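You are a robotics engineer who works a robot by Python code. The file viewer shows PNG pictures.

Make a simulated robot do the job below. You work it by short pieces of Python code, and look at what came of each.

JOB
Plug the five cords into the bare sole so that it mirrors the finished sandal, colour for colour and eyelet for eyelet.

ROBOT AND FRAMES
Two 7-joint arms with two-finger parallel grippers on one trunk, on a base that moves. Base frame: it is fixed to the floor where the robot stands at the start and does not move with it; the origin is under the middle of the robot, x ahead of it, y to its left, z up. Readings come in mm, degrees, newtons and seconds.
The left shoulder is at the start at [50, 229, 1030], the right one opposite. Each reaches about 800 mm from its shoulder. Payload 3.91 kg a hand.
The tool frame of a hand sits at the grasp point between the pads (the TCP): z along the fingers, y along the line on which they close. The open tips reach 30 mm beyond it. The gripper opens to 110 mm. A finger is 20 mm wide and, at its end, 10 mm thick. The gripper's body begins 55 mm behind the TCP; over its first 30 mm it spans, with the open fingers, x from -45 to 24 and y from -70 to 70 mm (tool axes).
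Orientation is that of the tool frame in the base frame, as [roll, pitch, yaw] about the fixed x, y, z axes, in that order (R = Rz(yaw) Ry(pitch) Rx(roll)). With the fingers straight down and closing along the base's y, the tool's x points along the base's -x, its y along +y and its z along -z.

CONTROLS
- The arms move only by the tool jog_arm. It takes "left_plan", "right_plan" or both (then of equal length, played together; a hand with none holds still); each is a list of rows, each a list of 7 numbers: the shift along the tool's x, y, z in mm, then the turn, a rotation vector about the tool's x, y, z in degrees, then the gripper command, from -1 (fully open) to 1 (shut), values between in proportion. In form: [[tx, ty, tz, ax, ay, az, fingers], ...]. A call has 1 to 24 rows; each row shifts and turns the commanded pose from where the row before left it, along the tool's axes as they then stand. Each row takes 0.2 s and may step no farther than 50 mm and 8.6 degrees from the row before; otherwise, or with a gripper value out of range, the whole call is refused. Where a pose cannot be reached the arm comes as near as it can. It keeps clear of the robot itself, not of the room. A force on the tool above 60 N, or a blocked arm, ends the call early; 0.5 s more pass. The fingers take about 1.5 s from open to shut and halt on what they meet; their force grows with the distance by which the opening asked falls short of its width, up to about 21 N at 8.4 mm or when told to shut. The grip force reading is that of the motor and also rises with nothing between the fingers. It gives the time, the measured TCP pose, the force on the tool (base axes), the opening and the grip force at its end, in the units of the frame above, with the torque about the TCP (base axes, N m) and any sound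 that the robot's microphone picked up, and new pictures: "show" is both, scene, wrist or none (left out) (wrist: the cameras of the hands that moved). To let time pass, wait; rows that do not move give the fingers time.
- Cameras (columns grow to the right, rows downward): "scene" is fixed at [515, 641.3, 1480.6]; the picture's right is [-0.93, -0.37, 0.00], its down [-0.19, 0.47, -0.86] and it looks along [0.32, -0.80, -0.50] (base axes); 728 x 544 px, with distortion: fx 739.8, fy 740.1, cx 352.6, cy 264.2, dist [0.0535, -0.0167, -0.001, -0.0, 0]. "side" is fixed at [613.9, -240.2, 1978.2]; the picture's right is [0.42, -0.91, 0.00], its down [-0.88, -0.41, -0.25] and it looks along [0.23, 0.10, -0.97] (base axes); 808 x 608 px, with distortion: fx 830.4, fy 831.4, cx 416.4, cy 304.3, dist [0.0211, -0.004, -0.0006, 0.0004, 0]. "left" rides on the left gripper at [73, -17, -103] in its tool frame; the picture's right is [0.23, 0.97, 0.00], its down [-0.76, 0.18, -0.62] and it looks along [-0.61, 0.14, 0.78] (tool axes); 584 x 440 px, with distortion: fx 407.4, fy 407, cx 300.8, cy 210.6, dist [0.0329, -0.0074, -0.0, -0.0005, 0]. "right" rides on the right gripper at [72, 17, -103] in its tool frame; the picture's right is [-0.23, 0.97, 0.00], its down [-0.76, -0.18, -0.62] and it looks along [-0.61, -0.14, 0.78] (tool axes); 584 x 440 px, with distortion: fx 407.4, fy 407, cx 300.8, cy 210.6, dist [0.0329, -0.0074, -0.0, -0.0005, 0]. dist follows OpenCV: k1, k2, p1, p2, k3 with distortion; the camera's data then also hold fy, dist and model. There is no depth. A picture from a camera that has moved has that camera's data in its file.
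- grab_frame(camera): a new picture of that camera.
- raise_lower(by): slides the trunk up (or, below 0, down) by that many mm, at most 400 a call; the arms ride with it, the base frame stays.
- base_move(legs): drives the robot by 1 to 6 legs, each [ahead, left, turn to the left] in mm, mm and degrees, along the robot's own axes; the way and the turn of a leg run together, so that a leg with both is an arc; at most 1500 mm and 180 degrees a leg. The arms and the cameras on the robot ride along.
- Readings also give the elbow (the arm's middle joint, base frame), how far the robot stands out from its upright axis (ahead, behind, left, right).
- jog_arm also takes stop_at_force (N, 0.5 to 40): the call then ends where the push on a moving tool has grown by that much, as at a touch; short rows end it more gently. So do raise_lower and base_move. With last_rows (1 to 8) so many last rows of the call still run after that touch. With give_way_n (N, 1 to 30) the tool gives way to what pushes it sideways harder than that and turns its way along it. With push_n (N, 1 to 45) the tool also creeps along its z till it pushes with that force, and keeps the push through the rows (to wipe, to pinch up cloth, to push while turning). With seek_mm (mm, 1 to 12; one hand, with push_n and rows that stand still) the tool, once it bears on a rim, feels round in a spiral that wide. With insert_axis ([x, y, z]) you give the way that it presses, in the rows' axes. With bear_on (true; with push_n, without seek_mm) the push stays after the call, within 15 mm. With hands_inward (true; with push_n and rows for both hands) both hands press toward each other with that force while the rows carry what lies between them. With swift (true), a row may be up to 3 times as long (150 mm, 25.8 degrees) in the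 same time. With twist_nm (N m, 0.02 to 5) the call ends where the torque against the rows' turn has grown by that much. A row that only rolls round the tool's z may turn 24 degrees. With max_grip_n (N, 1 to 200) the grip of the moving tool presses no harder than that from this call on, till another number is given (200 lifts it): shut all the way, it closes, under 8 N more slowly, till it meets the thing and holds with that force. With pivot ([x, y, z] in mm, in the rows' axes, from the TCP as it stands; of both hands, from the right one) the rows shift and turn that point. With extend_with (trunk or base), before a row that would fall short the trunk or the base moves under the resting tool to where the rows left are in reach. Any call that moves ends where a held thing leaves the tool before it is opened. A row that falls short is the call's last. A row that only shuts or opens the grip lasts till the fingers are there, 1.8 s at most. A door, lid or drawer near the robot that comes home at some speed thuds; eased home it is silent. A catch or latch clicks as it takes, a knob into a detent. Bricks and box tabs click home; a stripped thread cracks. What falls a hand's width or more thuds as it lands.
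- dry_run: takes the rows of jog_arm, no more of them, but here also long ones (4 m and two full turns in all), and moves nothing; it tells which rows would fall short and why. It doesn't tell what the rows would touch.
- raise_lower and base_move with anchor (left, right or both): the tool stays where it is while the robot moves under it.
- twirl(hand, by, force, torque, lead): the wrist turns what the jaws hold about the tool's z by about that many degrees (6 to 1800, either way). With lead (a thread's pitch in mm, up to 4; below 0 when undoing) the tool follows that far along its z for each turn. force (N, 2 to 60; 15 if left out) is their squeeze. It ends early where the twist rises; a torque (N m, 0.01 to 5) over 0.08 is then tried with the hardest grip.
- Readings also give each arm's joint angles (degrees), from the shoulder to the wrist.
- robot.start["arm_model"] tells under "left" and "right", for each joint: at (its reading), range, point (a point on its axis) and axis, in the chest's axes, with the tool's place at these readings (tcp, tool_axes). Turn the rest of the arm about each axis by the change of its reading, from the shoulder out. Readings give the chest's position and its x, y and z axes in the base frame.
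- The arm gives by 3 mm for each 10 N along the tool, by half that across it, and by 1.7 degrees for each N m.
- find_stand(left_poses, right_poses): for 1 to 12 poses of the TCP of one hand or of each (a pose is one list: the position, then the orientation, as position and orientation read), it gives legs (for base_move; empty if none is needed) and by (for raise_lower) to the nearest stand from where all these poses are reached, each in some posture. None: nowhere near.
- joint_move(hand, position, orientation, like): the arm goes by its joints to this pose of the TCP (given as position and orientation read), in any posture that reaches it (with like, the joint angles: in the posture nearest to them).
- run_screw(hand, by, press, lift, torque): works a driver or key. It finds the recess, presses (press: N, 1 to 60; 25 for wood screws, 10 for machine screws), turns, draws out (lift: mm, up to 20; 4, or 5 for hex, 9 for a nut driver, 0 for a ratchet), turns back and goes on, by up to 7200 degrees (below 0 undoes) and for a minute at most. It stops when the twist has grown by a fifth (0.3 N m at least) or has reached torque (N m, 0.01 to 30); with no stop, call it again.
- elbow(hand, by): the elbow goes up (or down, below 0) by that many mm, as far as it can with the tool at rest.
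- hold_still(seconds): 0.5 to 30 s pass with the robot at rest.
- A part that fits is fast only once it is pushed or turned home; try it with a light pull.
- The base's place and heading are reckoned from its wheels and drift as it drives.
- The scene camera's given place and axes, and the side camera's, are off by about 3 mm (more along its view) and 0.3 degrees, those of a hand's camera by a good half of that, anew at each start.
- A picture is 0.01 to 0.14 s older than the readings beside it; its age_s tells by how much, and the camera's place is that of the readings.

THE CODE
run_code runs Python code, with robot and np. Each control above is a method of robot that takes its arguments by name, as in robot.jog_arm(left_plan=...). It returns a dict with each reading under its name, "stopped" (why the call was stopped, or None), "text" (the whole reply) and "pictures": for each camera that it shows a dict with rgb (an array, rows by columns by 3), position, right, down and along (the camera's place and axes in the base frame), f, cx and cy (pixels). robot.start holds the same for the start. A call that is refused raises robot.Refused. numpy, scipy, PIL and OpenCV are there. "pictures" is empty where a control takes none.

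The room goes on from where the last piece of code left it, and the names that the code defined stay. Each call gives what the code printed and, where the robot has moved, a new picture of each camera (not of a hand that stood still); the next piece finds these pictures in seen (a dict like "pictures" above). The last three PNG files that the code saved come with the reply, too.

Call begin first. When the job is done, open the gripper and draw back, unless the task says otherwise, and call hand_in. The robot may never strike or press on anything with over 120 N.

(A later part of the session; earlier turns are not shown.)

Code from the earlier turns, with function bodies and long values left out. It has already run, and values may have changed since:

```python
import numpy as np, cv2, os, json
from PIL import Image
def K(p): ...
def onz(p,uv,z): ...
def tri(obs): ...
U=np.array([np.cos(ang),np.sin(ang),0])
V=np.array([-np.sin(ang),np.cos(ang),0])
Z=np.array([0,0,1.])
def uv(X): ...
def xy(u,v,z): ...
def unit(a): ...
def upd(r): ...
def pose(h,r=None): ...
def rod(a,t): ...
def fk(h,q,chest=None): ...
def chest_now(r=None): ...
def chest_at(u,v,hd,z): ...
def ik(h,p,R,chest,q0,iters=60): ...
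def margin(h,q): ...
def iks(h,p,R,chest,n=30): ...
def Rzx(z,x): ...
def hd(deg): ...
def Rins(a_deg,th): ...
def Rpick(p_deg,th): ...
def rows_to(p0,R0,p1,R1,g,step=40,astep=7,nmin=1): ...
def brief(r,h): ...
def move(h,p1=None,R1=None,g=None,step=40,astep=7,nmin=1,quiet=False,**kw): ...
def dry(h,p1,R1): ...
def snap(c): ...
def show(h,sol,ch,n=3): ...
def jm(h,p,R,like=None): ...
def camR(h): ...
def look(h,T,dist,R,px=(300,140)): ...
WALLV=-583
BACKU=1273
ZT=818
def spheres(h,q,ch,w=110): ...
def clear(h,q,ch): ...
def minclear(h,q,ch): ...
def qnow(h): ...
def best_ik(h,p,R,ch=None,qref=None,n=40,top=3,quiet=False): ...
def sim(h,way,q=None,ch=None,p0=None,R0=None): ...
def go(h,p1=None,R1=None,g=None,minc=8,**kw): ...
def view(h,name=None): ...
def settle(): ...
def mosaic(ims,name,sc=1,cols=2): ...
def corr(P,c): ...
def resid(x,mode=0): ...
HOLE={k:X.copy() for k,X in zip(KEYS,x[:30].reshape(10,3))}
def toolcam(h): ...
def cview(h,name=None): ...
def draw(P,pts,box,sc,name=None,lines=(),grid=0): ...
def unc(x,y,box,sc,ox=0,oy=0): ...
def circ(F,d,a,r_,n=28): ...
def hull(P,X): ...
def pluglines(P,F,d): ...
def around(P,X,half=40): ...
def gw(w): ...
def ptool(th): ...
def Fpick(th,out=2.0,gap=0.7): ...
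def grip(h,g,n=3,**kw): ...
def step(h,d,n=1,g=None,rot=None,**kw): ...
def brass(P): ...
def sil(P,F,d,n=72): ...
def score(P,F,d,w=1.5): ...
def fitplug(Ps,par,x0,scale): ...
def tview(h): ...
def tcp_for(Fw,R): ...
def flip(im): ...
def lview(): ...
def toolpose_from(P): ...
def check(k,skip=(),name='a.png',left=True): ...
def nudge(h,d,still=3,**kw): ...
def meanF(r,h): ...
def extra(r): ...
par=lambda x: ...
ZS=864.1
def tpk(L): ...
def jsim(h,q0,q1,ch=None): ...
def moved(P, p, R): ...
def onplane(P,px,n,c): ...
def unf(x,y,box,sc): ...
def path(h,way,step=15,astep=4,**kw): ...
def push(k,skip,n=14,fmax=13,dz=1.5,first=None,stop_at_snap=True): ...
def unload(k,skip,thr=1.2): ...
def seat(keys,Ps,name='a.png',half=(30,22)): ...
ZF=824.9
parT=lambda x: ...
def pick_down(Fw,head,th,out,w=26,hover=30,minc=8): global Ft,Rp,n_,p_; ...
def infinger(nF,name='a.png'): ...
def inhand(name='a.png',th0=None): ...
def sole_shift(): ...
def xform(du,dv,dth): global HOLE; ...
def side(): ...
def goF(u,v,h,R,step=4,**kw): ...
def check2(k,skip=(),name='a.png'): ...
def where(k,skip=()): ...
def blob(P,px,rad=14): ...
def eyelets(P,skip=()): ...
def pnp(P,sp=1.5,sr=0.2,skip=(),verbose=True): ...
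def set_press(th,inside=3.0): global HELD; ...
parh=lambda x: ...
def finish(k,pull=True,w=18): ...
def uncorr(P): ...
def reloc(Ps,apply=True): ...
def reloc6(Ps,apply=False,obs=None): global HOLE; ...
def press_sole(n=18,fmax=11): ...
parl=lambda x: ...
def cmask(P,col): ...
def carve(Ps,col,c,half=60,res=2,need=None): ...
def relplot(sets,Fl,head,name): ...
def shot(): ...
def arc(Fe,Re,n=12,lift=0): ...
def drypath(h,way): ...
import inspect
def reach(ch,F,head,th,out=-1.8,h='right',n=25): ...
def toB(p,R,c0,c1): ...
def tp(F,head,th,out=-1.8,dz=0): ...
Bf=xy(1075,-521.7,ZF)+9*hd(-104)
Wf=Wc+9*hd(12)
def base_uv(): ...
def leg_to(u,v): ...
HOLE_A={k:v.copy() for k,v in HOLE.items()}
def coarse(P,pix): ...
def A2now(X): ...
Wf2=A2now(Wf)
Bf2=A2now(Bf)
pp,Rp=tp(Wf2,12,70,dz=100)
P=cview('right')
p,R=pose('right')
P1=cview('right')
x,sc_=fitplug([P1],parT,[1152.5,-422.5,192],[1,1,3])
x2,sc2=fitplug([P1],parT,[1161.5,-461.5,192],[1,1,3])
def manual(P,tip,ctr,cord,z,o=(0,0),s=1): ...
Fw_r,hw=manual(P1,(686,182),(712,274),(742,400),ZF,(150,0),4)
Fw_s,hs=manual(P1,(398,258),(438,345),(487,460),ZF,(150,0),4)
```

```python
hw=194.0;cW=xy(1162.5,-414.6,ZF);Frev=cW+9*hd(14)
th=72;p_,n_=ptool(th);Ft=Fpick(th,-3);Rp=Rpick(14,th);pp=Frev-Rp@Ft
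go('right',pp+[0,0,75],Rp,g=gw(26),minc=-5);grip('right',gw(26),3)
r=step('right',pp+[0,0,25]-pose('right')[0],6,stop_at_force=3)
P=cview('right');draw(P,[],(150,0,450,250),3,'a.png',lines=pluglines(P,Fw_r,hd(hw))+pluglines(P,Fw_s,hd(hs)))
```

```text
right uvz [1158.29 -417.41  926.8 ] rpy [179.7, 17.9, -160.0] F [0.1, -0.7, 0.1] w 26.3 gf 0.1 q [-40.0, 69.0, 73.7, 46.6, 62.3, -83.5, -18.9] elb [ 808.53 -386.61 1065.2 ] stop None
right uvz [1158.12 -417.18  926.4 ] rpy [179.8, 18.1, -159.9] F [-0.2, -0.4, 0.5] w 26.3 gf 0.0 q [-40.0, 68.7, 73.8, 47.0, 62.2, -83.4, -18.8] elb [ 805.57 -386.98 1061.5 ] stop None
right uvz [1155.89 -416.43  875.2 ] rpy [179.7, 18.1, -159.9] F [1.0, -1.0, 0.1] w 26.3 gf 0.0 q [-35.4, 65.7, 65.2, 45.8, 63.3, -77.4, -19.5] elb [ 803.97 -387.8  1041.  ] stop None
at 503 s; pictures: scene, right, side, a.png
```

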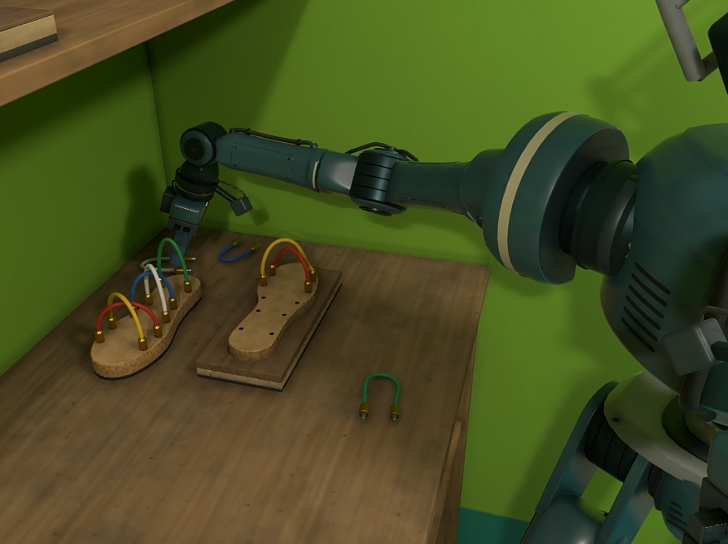

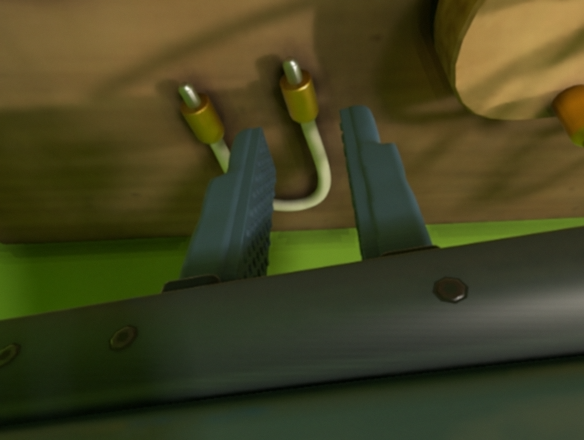

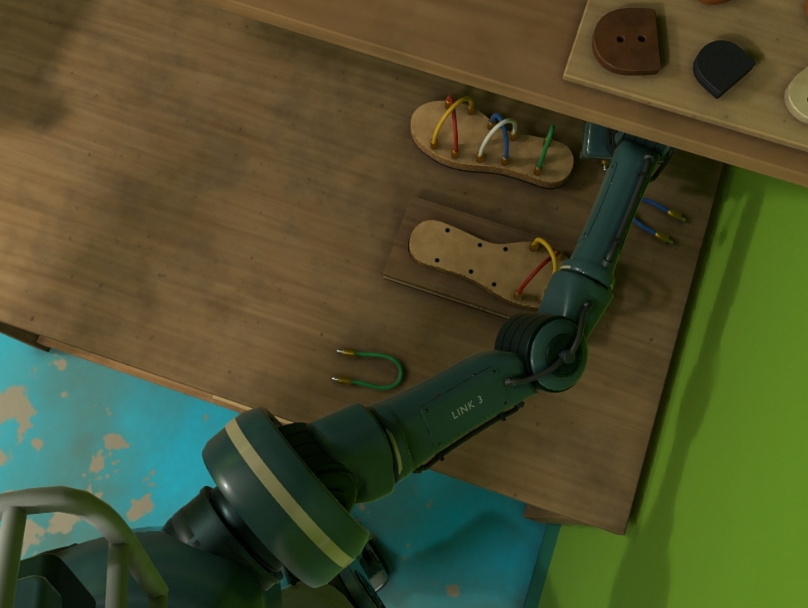

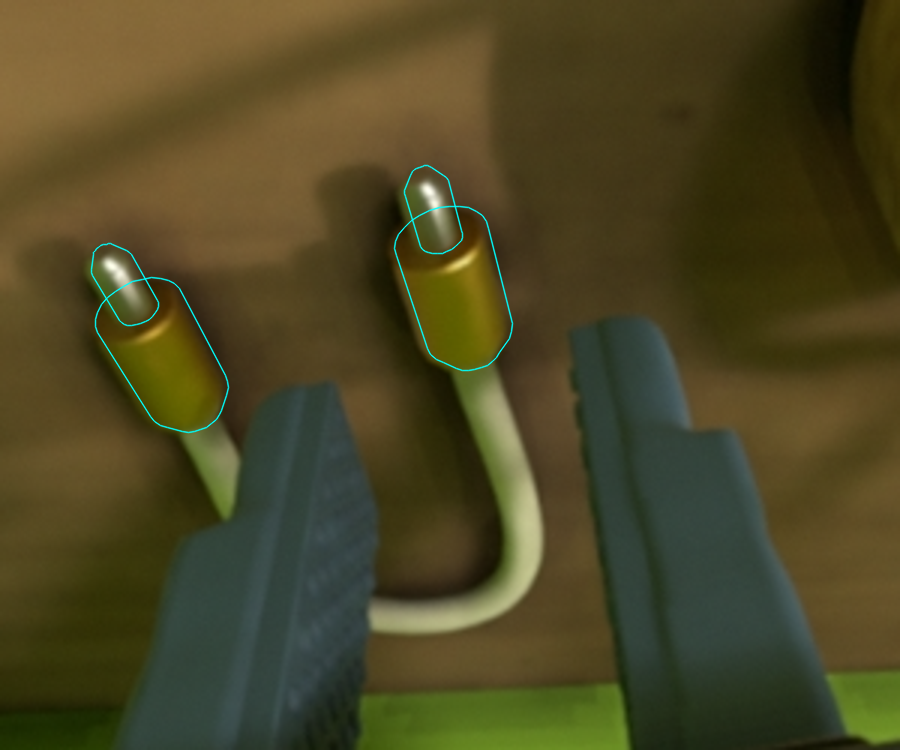

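```python
r=step('right',pp+[0,0,4]-pose('right')[0],8,stop_at_force=3)
r=step('right',[0,0,-6],8,stop_at_force=2.5)
for i in range(4):
    r=nudge('right',[0,0,0.0]);F=meanF(r,'right');print(F)
    if F[2]<0.8: break
    nudge('right',[0,0,0.8])
print('at',uv(pose('right')[0]),'want',uv(pp))
grip('right',1.0,4)
T1=tview('right')
r=step('right',[0,0,15],5)
mosaic([draw(T1,[],(200,60,400,240),3),draw(tview('right'),[],(200,60,400,240),3)],'a.png')
```

```text
right uvz [1153.7  -417.08  855.4 ] rpy [179.7, 18.1, -159.9] F [-1.0, -0.4, -1.1] w 26.3 gf 0.2 q [-35.3, 65.3, 61.5, 44.7, 65.7, -74.3, -19.7] elb [ 800.27 -387.58 1039.3 ] stop None
right uvz [1154.67 -416.49  852.7 ] rpy [179.8, 18.1, -159.9] F [-0.6, -0.2, 0.3] w 26.3 gf 0.0 q [-34.7, 65.2, 60.6, 44.3, 65.8, -73.8, -19.9] elb [ 801.68 -388.45 1039.8 ] stop stopped in row 8 (right hand): the force on the tool changed by as much as was asked; the commanded pose now lies on the row's line, as far along as the tool got
[ 0.05 -0.29  0.53]
at [1154.79 -416.4   852.7 ] want [1155.92 -416.24  851.22]
right uvz [1154.79 -416.4   852.7 ] rpy [179.7, 18.1, -159.9] F [-0.6, 0.7, 0.5] w 10.7 gf 20.6 q [-34.6, 65.2, 60.6, 44.2, 65.8, -73.8, -19.9] elb [ 801.68 -388.45 1039.8 ] stop None
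right uvz [1154.37 -418.27  868.  ] rpy [179.8, 18.1, -159.9] F [1.2, -0.1, -0.2] w 10.7 gf 21.1 q [-36.4, 65.7, 63.8, 45.5, 65.1, -75.9, -19.3] elb [ 799.79 -386.52 1043.6 ] stop None
at 511 s; pictures: scene, right, side, a.png
```

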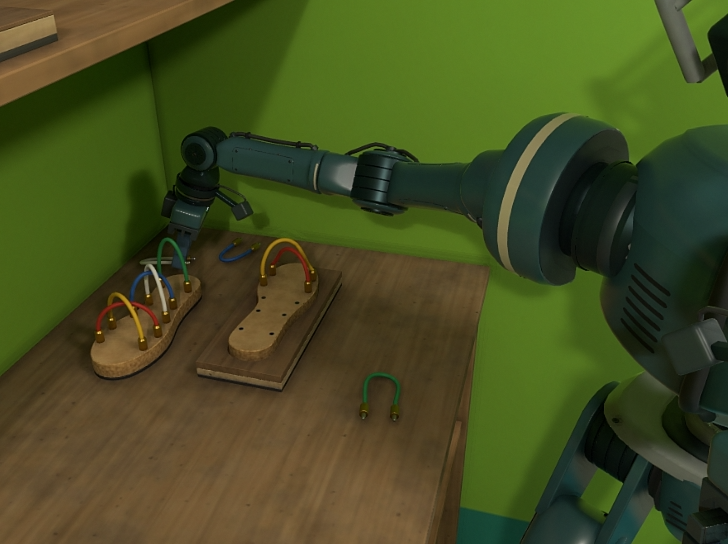

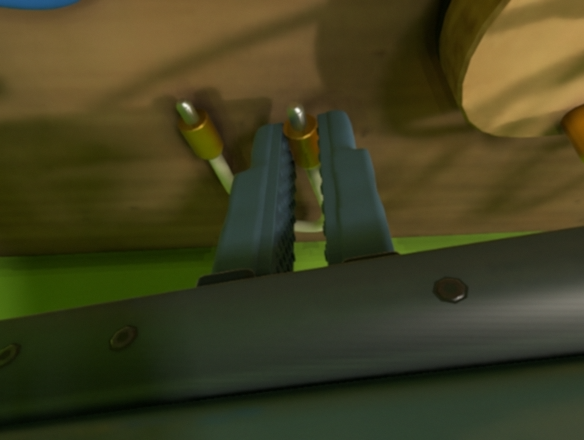

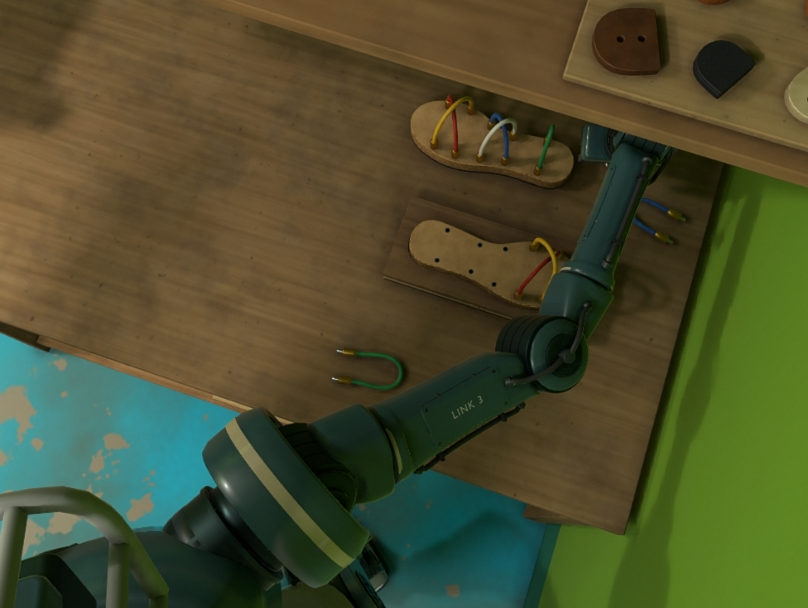

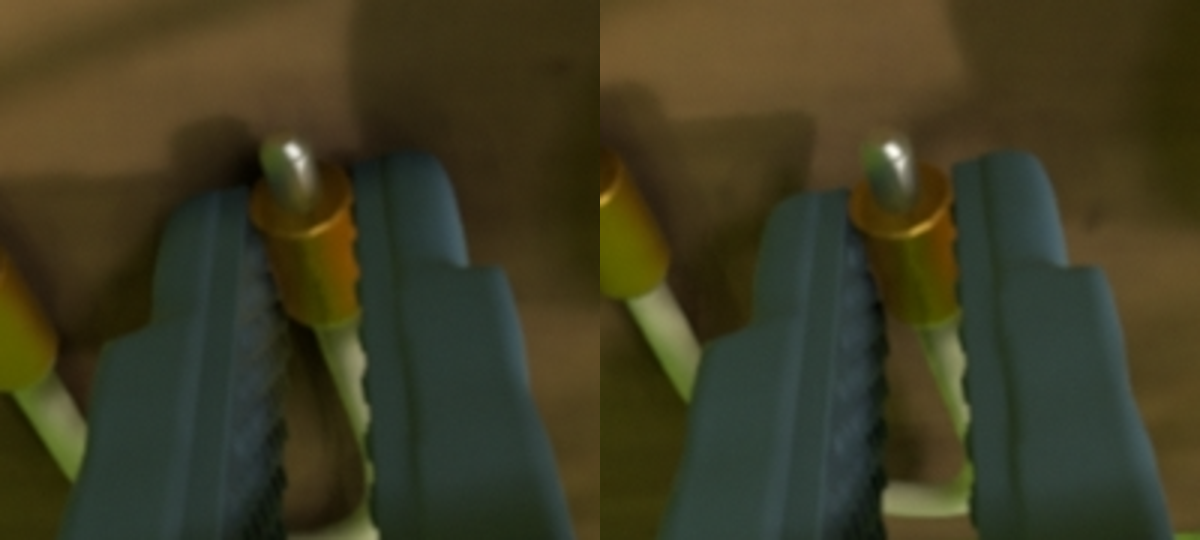

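```python
p,R=pose('right')
go('right',p+xy(-15,-20,70),R,step=10,minc=-5)
go('right',xy(1090,-450,1020),R,step=12)
Sc=snap('scene');Image.fromarray(Sc['rgb'][120:330,120:400]).resize((1120,840),Image.BICUBIC).save('a.png')
```

```text
right uvz [1139.66 -436.92  939.2 ] rpy [179.7, 18.1, -159.9] F [0.3, -0.3, 0.7] w 10.7 gf 20.9 q [-44.8, 65.4, 81.8, 51.9, 60.7, -87.1, -19.3] elb [ 792.   -400.93 1060.4 ] stop None
right uvz [1088.34 -450.1  1018.7 ] rpy [179.8, 18.1, -159.9] F [0.5, -0.1, 0.0] w 10.7 gf 20.4 q [-52.8, 61.0, 100.6, 66.6, 58.2, -102.6, -16.4] elb [ 767.09 -424.37 1064.1 ] stop None
at 515 s; pictures: scene, right, side, a.png
```

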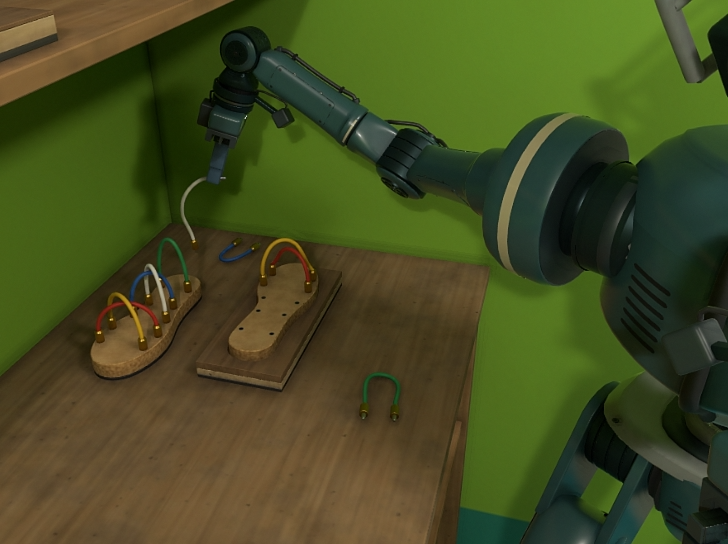

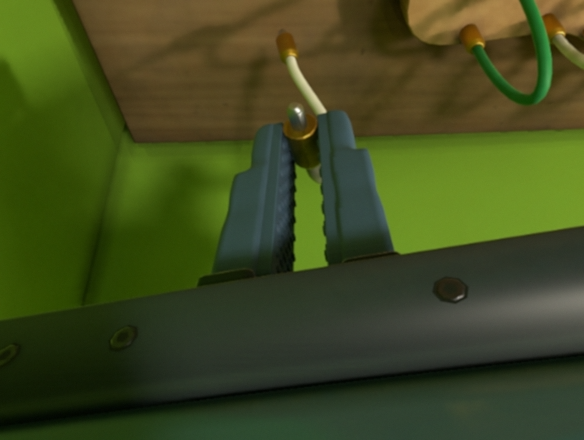

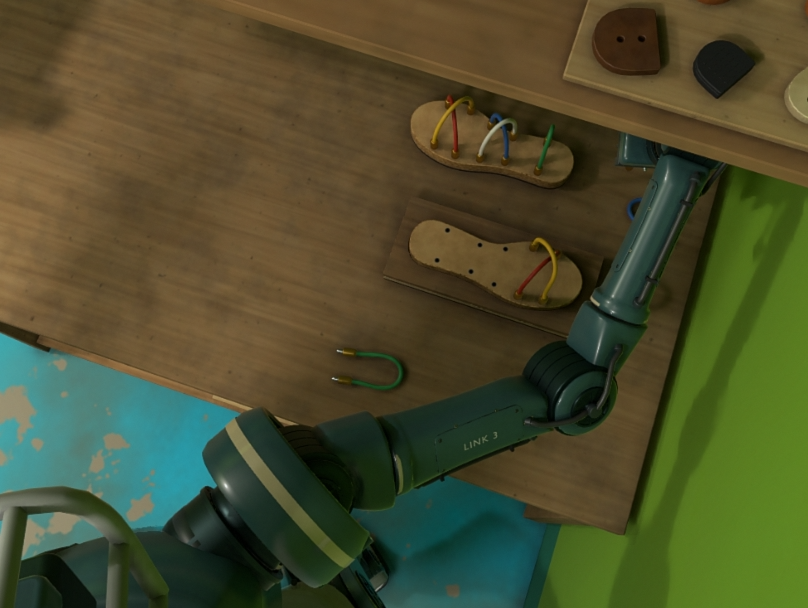

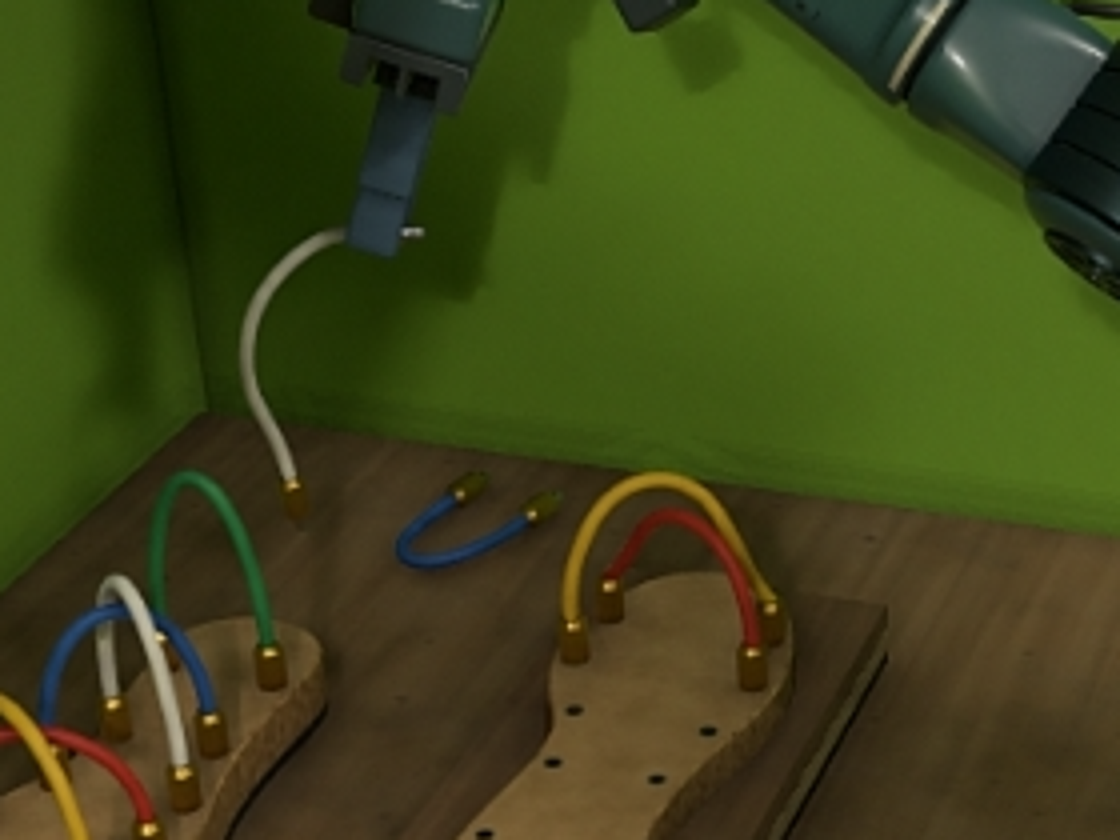

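```python
R1=Rpick(14,72);R2=Rpick(-60,72)
tgt=xy(830,-30,ZF)
pD=tgt+9*hd(-60)-R2@Ft
way=[(xy(1005,-420,1035),R1),(xy(1005,-100,1035),R1),(xy(900,20,1010),Rpick(-20,72)),(pD+45*hd(120)+20*hd(210)+[0,0,150],R2),(pD,R2)]
for i in range(1,len(way)+1): print(sim('right',way[:i]))
print(drypath('right',way))
```

```text
(array([ -52.47,   48.87,  103.83,   92.93,   63.23, -113.  ,   -5.78]), np.float64(0.05940412308605588), np.float64(2.0), (31, 'shelf', 'wrist'))
(array([ -46.11,   78.47,   67.56,  109.92,   74.33, -101.41,   51.  ]), np.float64(0.05940412308605588), np.float64(2.0), (31, 'shelf', 'wrist'))
(array([-53.87, 106.54,  59.  , 116.92,  84.74, -98.09, 119.09]), np.float64(0.05940412308605588), np.float64(2.0), (31, 'shelf', 'wrist'))
(array([-25.68, 136.22,  21.03, 127.78, 114.81, -74.88, 169.41]), np.float64(0.05940412308605588), np.float64(2.0), (31, 'shelf', 'wrist'))
(array([-46.04, 145.  ,   2.75, 122.17, 101.91, -43.89, 170.  ]), np.float64(8.320085463465855), np.float64(2.0), (31, 'shelf', 'wrist'))
right hand would fall short: row 11 (row 11: joint 2, 7 at its end (1 is at the shoulder); short by 11.0 mm and 1.0 degrees; another posture of the arm reaches the last pose; with extend_with the robot looks for a place from which the rows are in reach)
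at 516 s; pictures: scene, side
```

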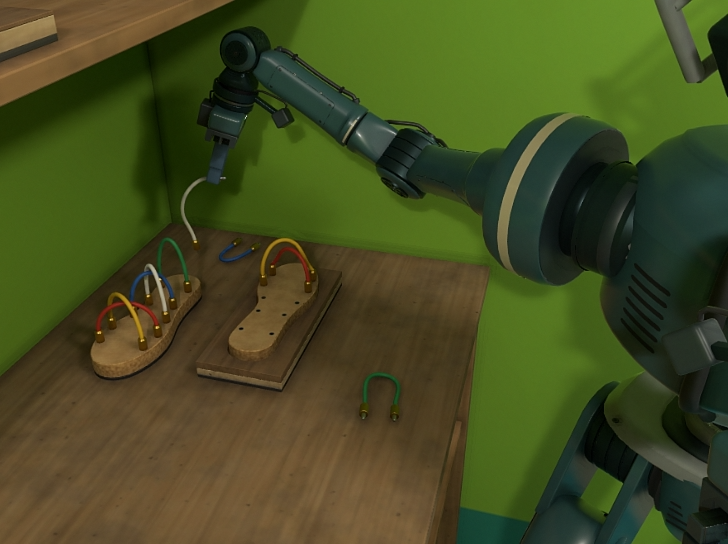

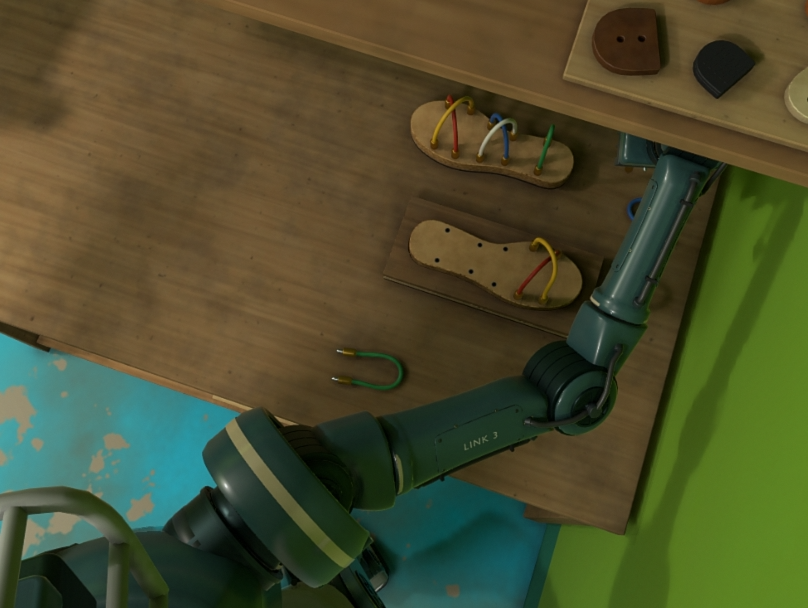

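```python
R2=Rpick(-30,72);tgt=xy(885,-25,ZF);pD=tgt+9*hd(-30)-R2@Ft
pU=pD+45*hd(150)+20*hd(240)+[0,0,145]
way=[(xy(1008,-420,1030),Rpick(14,68)),(xy(1008,-100,1030),Rpick(14,68)),(pU,R2),(pD,R2)]
for i in range(1,len(way)+1): print(sim('right',way[:i]))
d=drypath('right',way);print(d)
if 'every row is in reach' in d:
    path('right',way[:1],step=12);path('right',way[1:2],step=15);path('right',way[2:3],step=15)
    Sc=snap('scene');Image.fromarray(Sc['rgb'][200:544,100:560]).resize((1150,860),Image.BICUBIC).save('a.png')
```

```text
(array([ -49.22,   46.89,  103.06,   94.92,   61.69, -110.37,   -6.89]), np.float64(0.026719081749583654), np.float64(4.625313656483442), (41, 'shelf', 'wrist'))
(array([ -39.54,   75.74,   61.7 ,  112.58,   69.11, -100.49,   50.74]), np.float64(0.026719081749583654), np.float64(3.760217874972625), (41, 'shelf', 'wrist'))
(array([ -46.44,  104.91,   51.19,  131.84,   89.01, -100.18,  141.57]), np.float64(0.026719081749583654), np.float64(3.760217874972625), (41, 'shelf', 'wrist'))
(array([-64.  , 106.29,  38.34, 121.44,  69.1 , -77.14, 140.14]), np.float64(0.11318409267328483), np.float64(2.0), (41, 'shelf', 'wrist'))
every row is in reach
right uvz [1009.28 -418.75 1030.6 ] rpy [-179.9, 22.0, -159.3] F [-0.5, -0.5, -0.3] w 10.7 gf 21.4 q [-49.8, 47.0, 103.0, 95.2, 62.2, -110.1, -6.4] elb [ 708.65 -444.38 1013.6 ] stop None
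right uvz [1008.39 -102.41 1029.4 ] rpy [-179.8, 21.9, -159.3] F [-1.2, 1.0, -0.7] w 10.7 gf 21.1 q [-45.3, 76.6, 66.4, 112.6, 70.4, -99.3, 51.2] elb [ 827.86 -373.32 1092.4 ] stop None
right uvz [828.98 -16.35 996.6 ] rpy [179.6, 17.9, 156.2] F [-1.4, 0.2, -1.2] w 10.7 gf 21.2 q [-45.3, 105.6, 50.0, 131.7, 89.4, -99.4, 142.0] elb [ 872.19 -271.38 1199.3 ] stop None
at 526 s; pictures: scene, right, side, a.png
```

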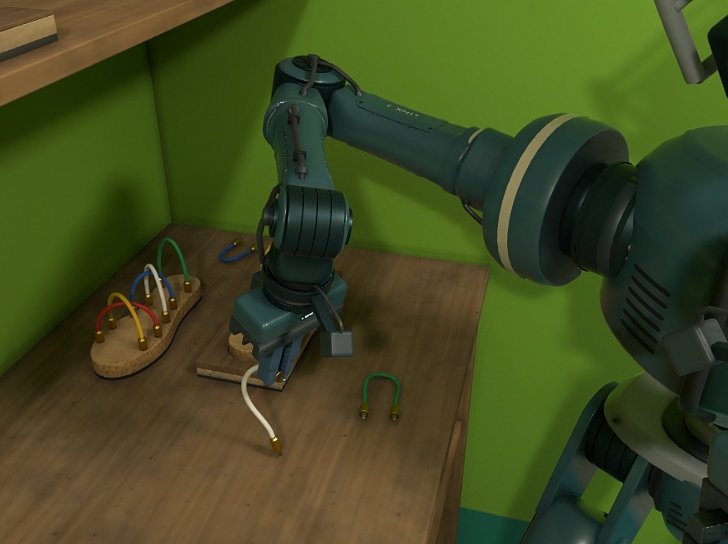

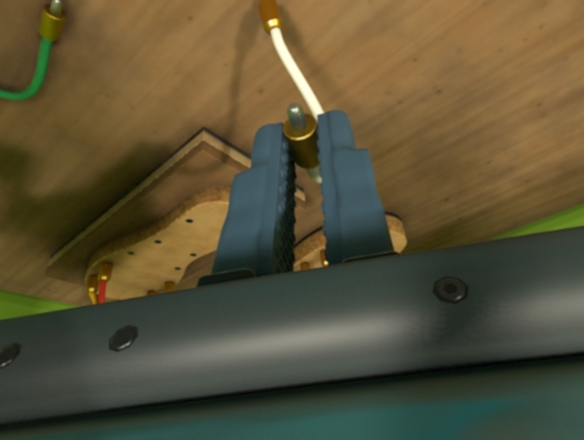

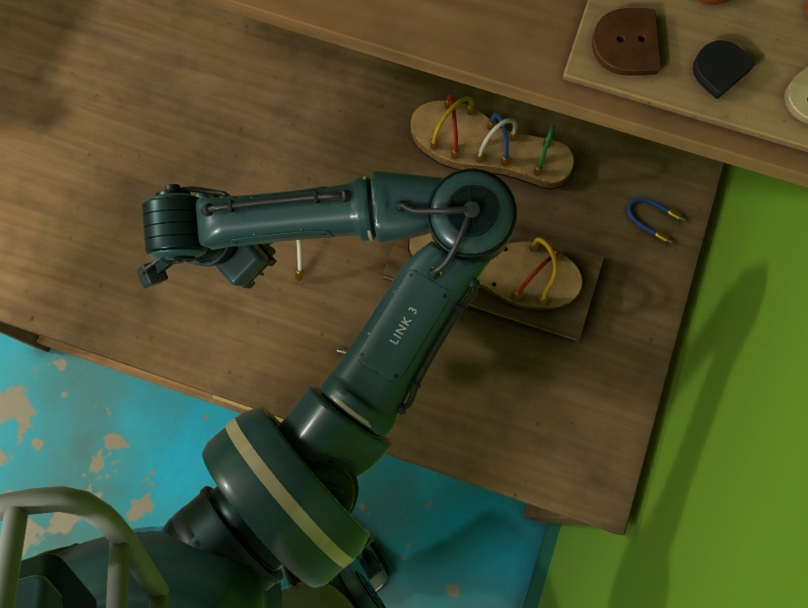

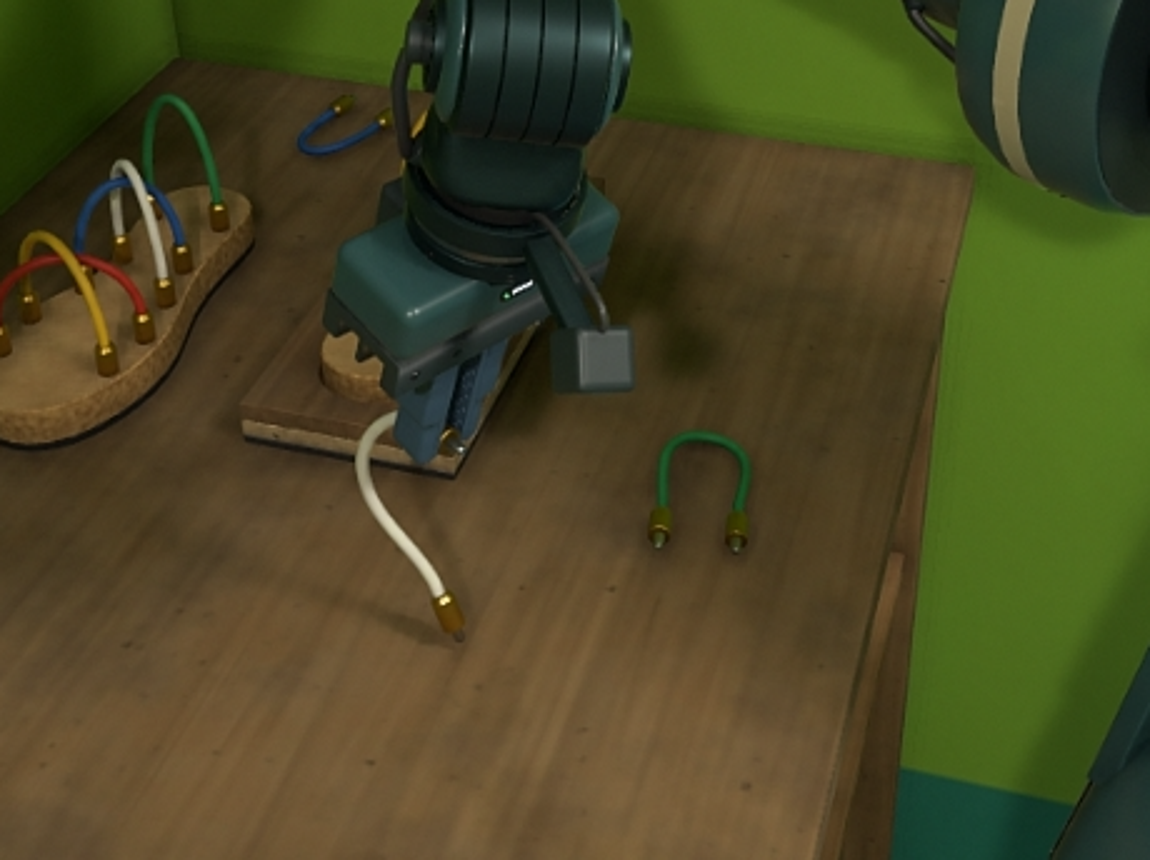

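```python
Sc=snap('scene');Sd=snap('side');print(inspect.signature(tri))
try: print(uv(onz(Sc,(283.5,455),819)),uv(onz(Sd,(299,281),819)))
except Exception as e: print(e)
p,R=pose('right')
go('right',p+0.5*(pD-p),R2,step=8)
go('right',pD+[0,0,8],R2,step=8)
r=step('right',[0,0,-10],10,stop_at_force=2.5)
print(uv(pD))
```

```text
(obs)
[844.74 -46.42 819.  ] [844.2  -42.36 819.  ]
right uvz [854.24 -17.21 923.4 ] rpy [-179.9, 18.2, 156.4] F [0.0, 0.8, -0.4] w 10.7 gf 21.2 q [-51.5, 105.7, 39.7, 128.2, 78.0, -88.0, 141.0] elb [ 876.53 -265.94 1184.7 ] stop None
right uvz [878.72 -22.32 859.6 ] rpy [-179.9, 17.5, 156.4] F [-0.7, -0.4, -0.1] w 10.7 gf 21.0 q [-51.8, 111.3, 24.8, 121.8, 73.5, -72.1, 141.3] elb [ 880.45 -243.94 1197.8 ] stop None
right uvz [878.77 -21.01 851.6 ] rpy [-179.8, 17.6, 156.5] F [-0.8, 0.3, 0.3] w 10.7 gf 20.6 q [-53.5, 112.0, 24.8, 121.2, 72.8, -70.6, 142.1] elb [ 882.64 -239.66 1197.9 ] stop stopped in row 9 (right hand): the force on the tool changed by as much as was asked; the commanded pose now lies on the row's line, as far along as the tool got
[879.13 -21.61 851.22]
at 535 s; pictures: scene, right, side
```

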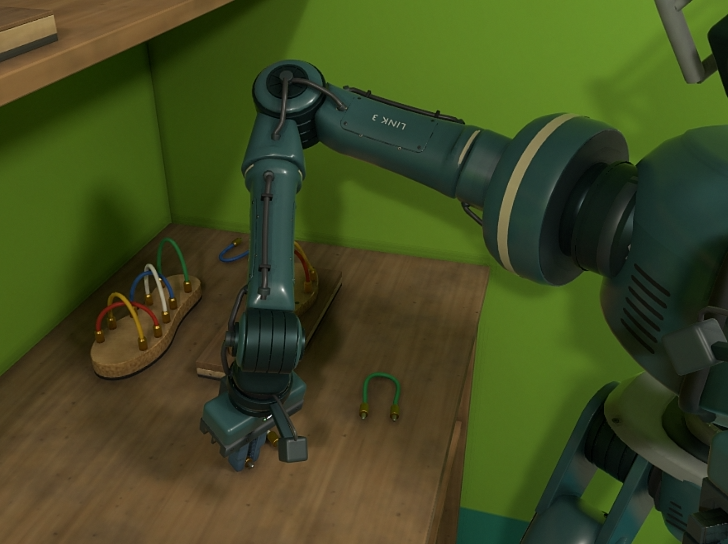

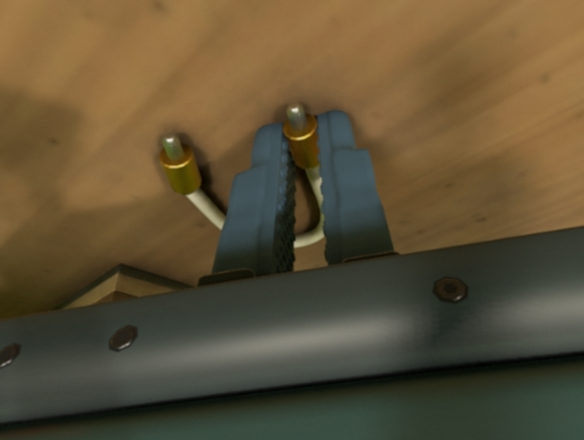

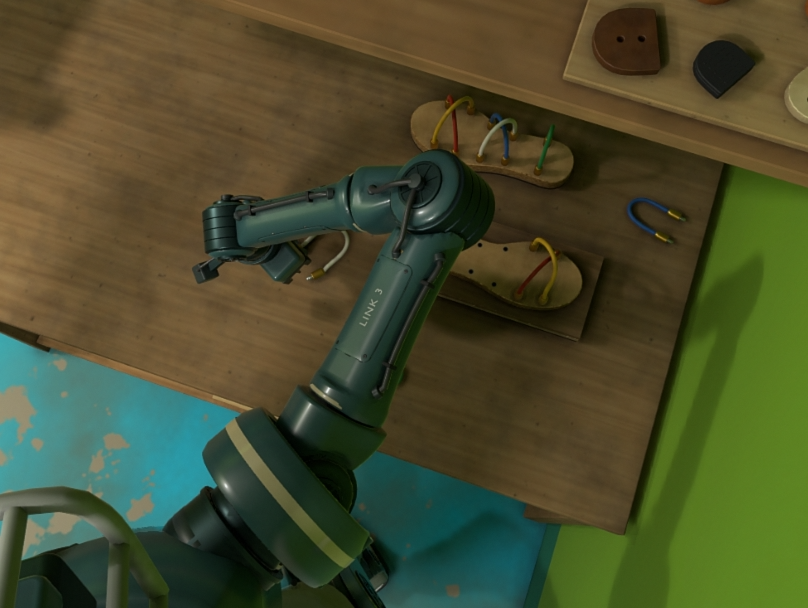

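```python
grip('right',gw(26),3)
p,R=pose('right');go('right',p+[0,0,130],R,step=15)
pB,RB=tp(Bf2,-104,66)
way=[(xy(1000,-100,1010),Rpick(14,68)),(xy(1020,-400,1010),Rpick(0,68)),(xy(1060,-490,1010),Rpick(-50,68)),(pB+[0,0,140],RB),(pB+[0,0,60],RB),(pB,RB)]
for i in range(1,len(way)+1): print(sim('right',way[:i]))
print(drypath('right',way))
qB=sim('right',way)[0];print(clear('right',qB,chest_now()))
w2=[(pB+[0,0,150],RB),(xy(1040,-470,1020),Rpick(-40,68)),(xy(1020,-420,1020),Rpick(20,70)),(xy(1020,-100,1020),Rpick(20,70)),(xy(930,-60,1020),Rpick(100,66)),(xy(900,0,1020),Rpick(180,66)),(xy(900,0,1050),Rins(0,66))]
for i in range(1,len(w2)+1): print(sim('right',w2[:i],q=qB,p0=pB,R0=RB))
```

```text
right uvz [878.76 -21.11 851.6 ] rpy [-179.8, 17.6, 156.5] F [0.8, -0.3, 0.0] w 25.8 gf 0.1 q [-53.5, 112.0, 24.8, 121.2, 72.8, -70.6, 142.1] elb [ 882.64 -239.66 1197.9 ] stop None
right uvz [880.2  -19.06 982.6 ] rpy [-179.9, 17.5, 156.5] F [-0.6, -0.2, -0.4] w 25.8 gf 0.1 q [-29.4, 106.2, 27.8, 124.3, 87.2, -91.7, 131.7] elb [ 868.52 -288.57 1212.6 ] stop None
(array([ -19.25,   68.51,   45.22,  115.21,   61.32, -106.52,   48.55]), np.float64(0.030624294435605035), np.float64(6.870413825044437), (60, 'shelf', 'elbow'))
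(array([ -40.51,   47.05,   94.76,   99.08,   51.33, -111.3 ,    7.83]), np.float64(0.055175005766465085), np.float64(2.0), (60, 'shelf', 'elbow'))
(array([ -40.63,   56.82,   94.56,   77.66,   29.97, -109.63,   40.35]), np.float64(0.055175005766465085), np.float64(2.0), (32, 'wall', 'body'))
(array([ -34.02,   69.87,   85.74,   50.07,   15.79, -111.94,   84.1 ]), np.float64(0.055175005766465085), np.float64(2.0), (28, 'wall', 'body'))
(array([ -29.3 ,   63.83,   75.04,   49.08,   19.16, -103.6 ,   88.7 ]), np.float64(0.055175005766465085), np.float64(2.0), (28, 'wall', 'body'))
(array([-24.78,  61.13,  67.26,  44.22,  20.04, -95.68,  90.89]), np.float64(0.055175005766465085), np.float64(2.0), (-5, 'sandal', 'cam'))
every row is in reach
{'wall': (28, 'body'), 'back': (118, 'body'), 'table': (74, 'body'), 'shelf': (222, 'wrist'), 'sole': (29, 'body'), 'sandal': (-5, 'cam')}
(array([ -35.97,   70.84,   87.51,   49.79,   16.29, -112.67,   83.87]), np.float64(0.01876257482153369), np.float64(2.331828185378285), (9, 'sandal', 'cam'))
(array([ -47.96,   52.82,   97.31,   86.71,   40.  , -110.29,   37.75]), np.float64(0.05996662546996232), np.float64(2.0), (9, 'sandal', 'cam'))
(array([ -50.53,   48.68,  101.27,   90.35,   63.54, -109.04,  -13.  ]), np.float64(0.05996662546996232), np.float64(2.0), (9, 'sandal', 'cam'))
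(array([-40.89,  76.39,  61.18, 108.55,  71.55, -97.26,  42.8 ]), np.float64(0.05996662546996232), np.float64(2.0), (9, 'sandal', 'cam'))
(array([-37.99,  71.66,  60.95, 112.88,  97.18, -94.52, -29.88]), np.float64(0.05996662546996232), np.float64(2.0), (9, 'sandal', 'cam'))
(array([ -45.28,  103.04,   47.28,   94.65,  122.34,  -97.07, -104.89]), np.float64(0.05996662546996232), np.float64(2.0), (9, 'sandal', 'cam'))
(array([ -43.68,  113.3 ,   36.4 ,  141.41,   39.94, -111.67,  -56.01]), np.float64(0.05996662546996232), np.float64(2.0), (9, 'sandal', 'cam'))
at 538 s; pictures: scene, right, side
```

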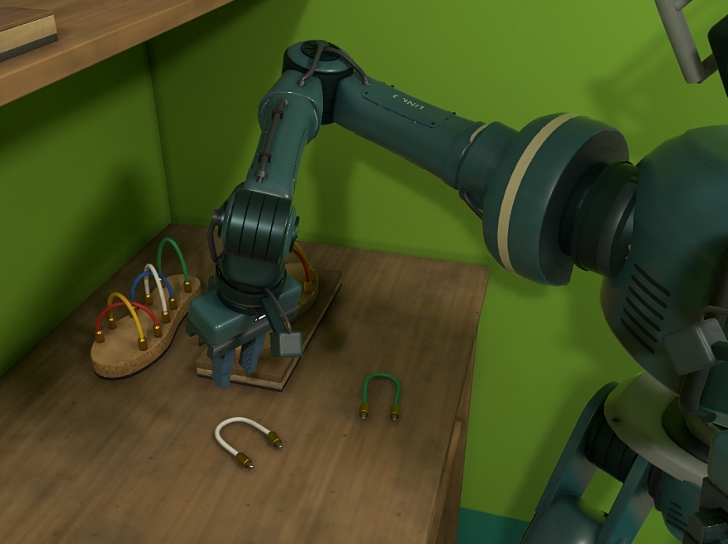

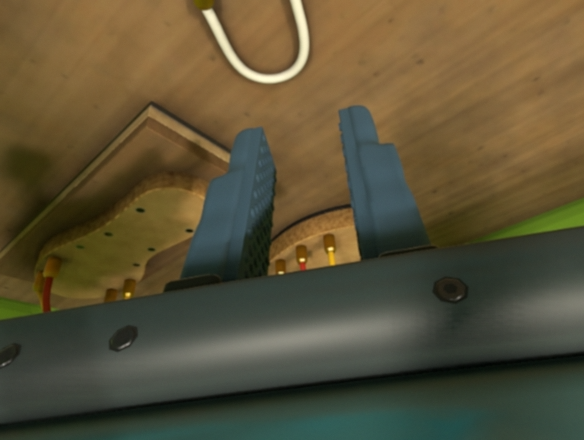

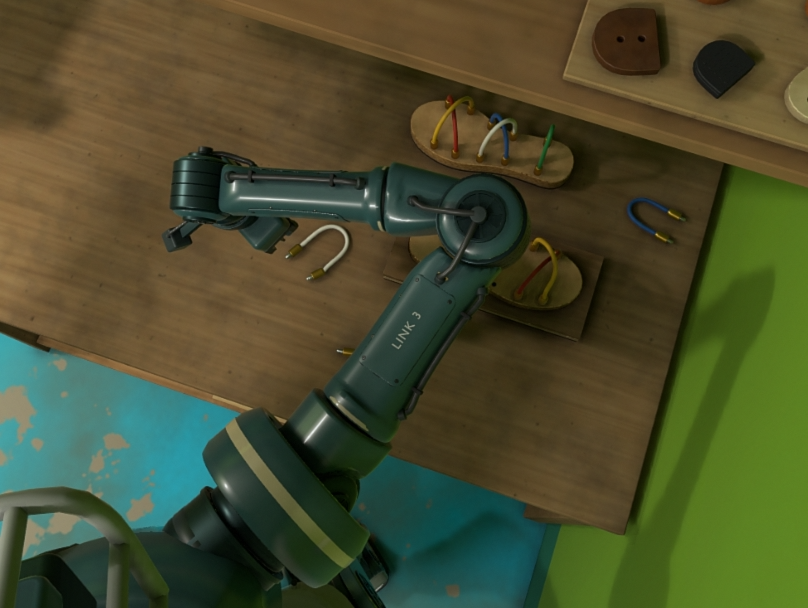

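```python
def drift():
    return uv(np.mean(list(HOLE.values()),0))-uv(np.mean(list(HOLE_A.values()),0))
ARCH=[(905,992,-385,-335,940)]
def clear(h,q,ch):
    best={};D=drift()
    box=lambda u,v,z,b:np.linalg.norm([max(0,b[0]-u,u-b[1]),max(0,b[2]-v,v-b[3]),max(0,z-b[4])])
    for nm,c,r_ in spheres(h,q,ch):
        u,v,z=uv(c)-D
        ds={'wall':v-WALLV-r_,'back':BACKU-u-r_,
            'table':np.hypot(max(0,640-u),max(0,z-ZT))-r_,
            'shelf':np.hypot(max(0,945-u),max(0,1305-z))-r_,
            'sole':min(box(u,v,z,(900,1000,-425,-175,864)),box(u,v,z,(880,1015,-450,-160,846)))-r_,
            'arch':min(box(u,v,z,b) for b in ARCH)-r_,
            'sandal':min(box(u,v,z,(1080,1185,-368,-100,852)),box(u,v,z,(1088,1178,-332,-135,927)))-r_}
        for k,d in ds.items():
            if k not in best or d<best[k][0]: best[k]=(round(float(d)),nm)
    return best
print(drift())
print(sim('right',way),clear('right',qB,chest_now()))
path('right',way[:2],step=25,astep=6)
print(sim('right',way[2:]))
path('right',way[2:4],step=20,astep=6)
print(clear('right',qnow('right'),chest_now()))
```

```text
[-4.95 -7.54  0.  ]
(array([-24.78,  61.13,  67.26,  44.22,  20.04, -95.68,  90.89]), np.float64(0.055175005766465085), np.float64(2.0), (31, 'arch', 'fore')) {'wall': (36, 'body'), 'back': (113, 'body'), 'table': (74, 'body'), 'shelf': (222, 'wrist'), 'sole': (43, 'body'), 'arch': (31, 'fore'), 'sandal': (40, 'cam')}
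right uvz [1019.77 -400.92 1011.9 ] rpy [-179.9, 22.3, -173.3] F [0.5, 0.7, 0.1] w 25.8 gf 0.1 q [-48.4, 46.5, 96.0, 99.1, 57.0, -106.7, 10.9] elb [ 710.32 -438.53 1011.4 ] stop None
(array([-32.34,  62.65,  64.42,  44.36,  29.86, -94.11,  94.43]), np.float64(0.29876855351139653), np.float64(3.990112551992908), (36, 'wall', 'body'))
right uvz [1070.51 -520.93  990.2 ] rpy [-179.9, 24.1, 82.3] F [0.0, -0.1, 0.8] w 25.8 gf 0.0 q [-43.4, 70.4, 87.8, 49.5, 23.5, -110.8, 87.3] elb [ 810.19 -390.63 1075.8 ] stop None
{'wall': (35, 'body'), 'back': (112, 'body'), 'table': (177, 'elbow'), 'shelf': (84, 'wrist'), 'sole': (148, 'elbow'), 'arch': (83, 'elbow'), 'sandal': (124, 'cam')}
at 547 s; pictures: scene, right, side
```

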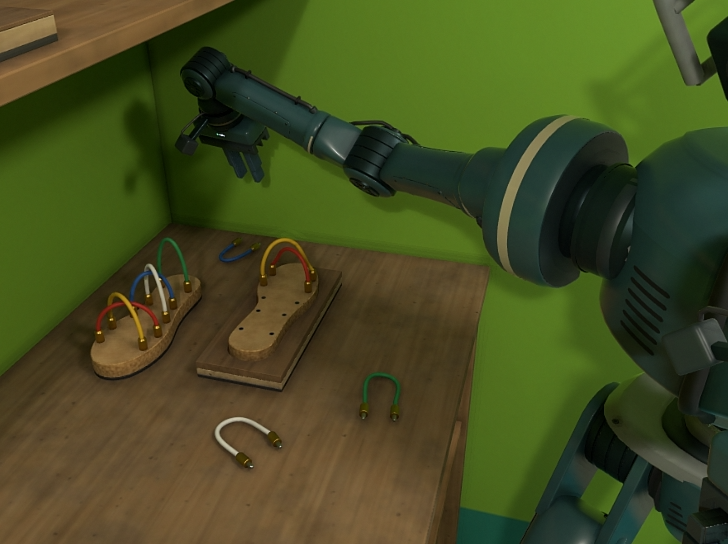

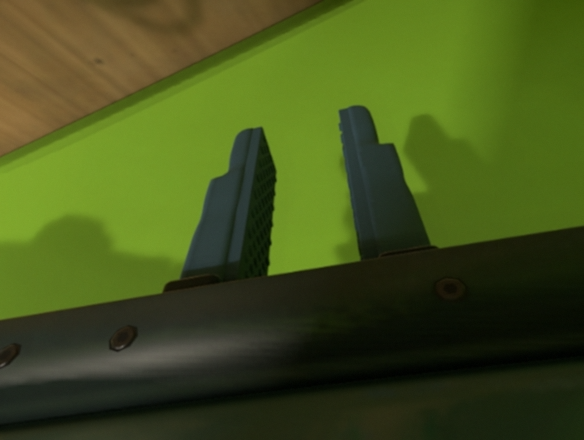

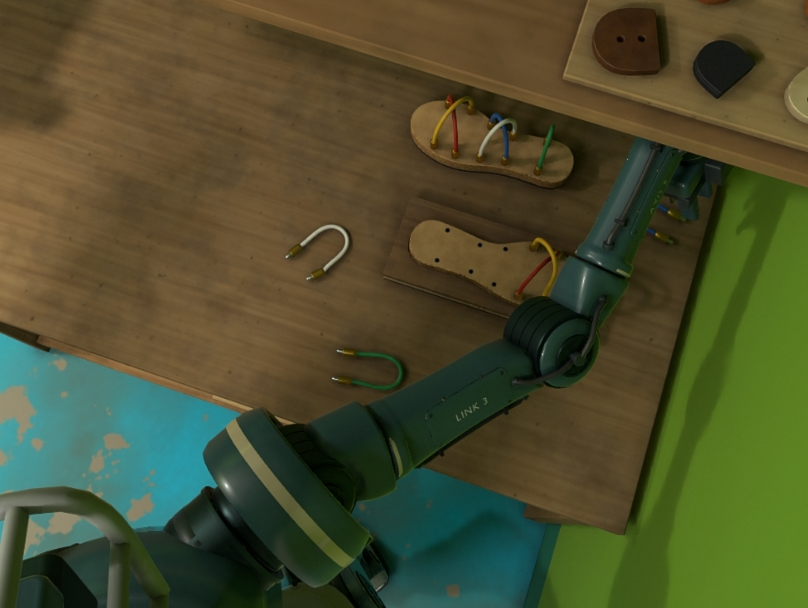

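```python
go('right',pB+[0,0,50]-8*hd(-104),RB,step=12,g=gw(40));grip('right',gw(40),3)
print(clear('right',qnow('right'),chest_now()))
P1=cview('right')
draw(P1,[],(200,0,500,200),4,'a.png',lines=pluglines(P1,Bf2,hd(-104)))
```

```text
right uvz [1073.03 -512.06  900.5 ] rpy [-179.8, 23.8, 82.8] F [-0.3, 0.8, -0.7] w 39.9 gf 0.0 q [-36.7, 64.8, 71.5, 49.0, 29.7, -101.4, 93.6] elb [ 795.15 -391.03 1039.4 ] stop None
right uvz [1073.37 -511.7   901.  ] rpy [-179.8, 23.8, 82.8] F [0.2, 0.5, 0.7] w 39.9 gf 0.1 q [-36.7, 64.9, 71.5, 49.0, 29.7, -101.4, 93.5] elb [ 795.15 -391.03 1039.4 ] stop None
{'wall': (44, 'body'), 'back': (110, 'body'), 'table': (123, 'body'), 'shelf': (173, 'wrist'), 'sole': (83, 'body'), 'arch': (65, 'elbow'), 'sandal': (48, 'cam')}
at 550 s; pictures: scene, right, side, a.png
```

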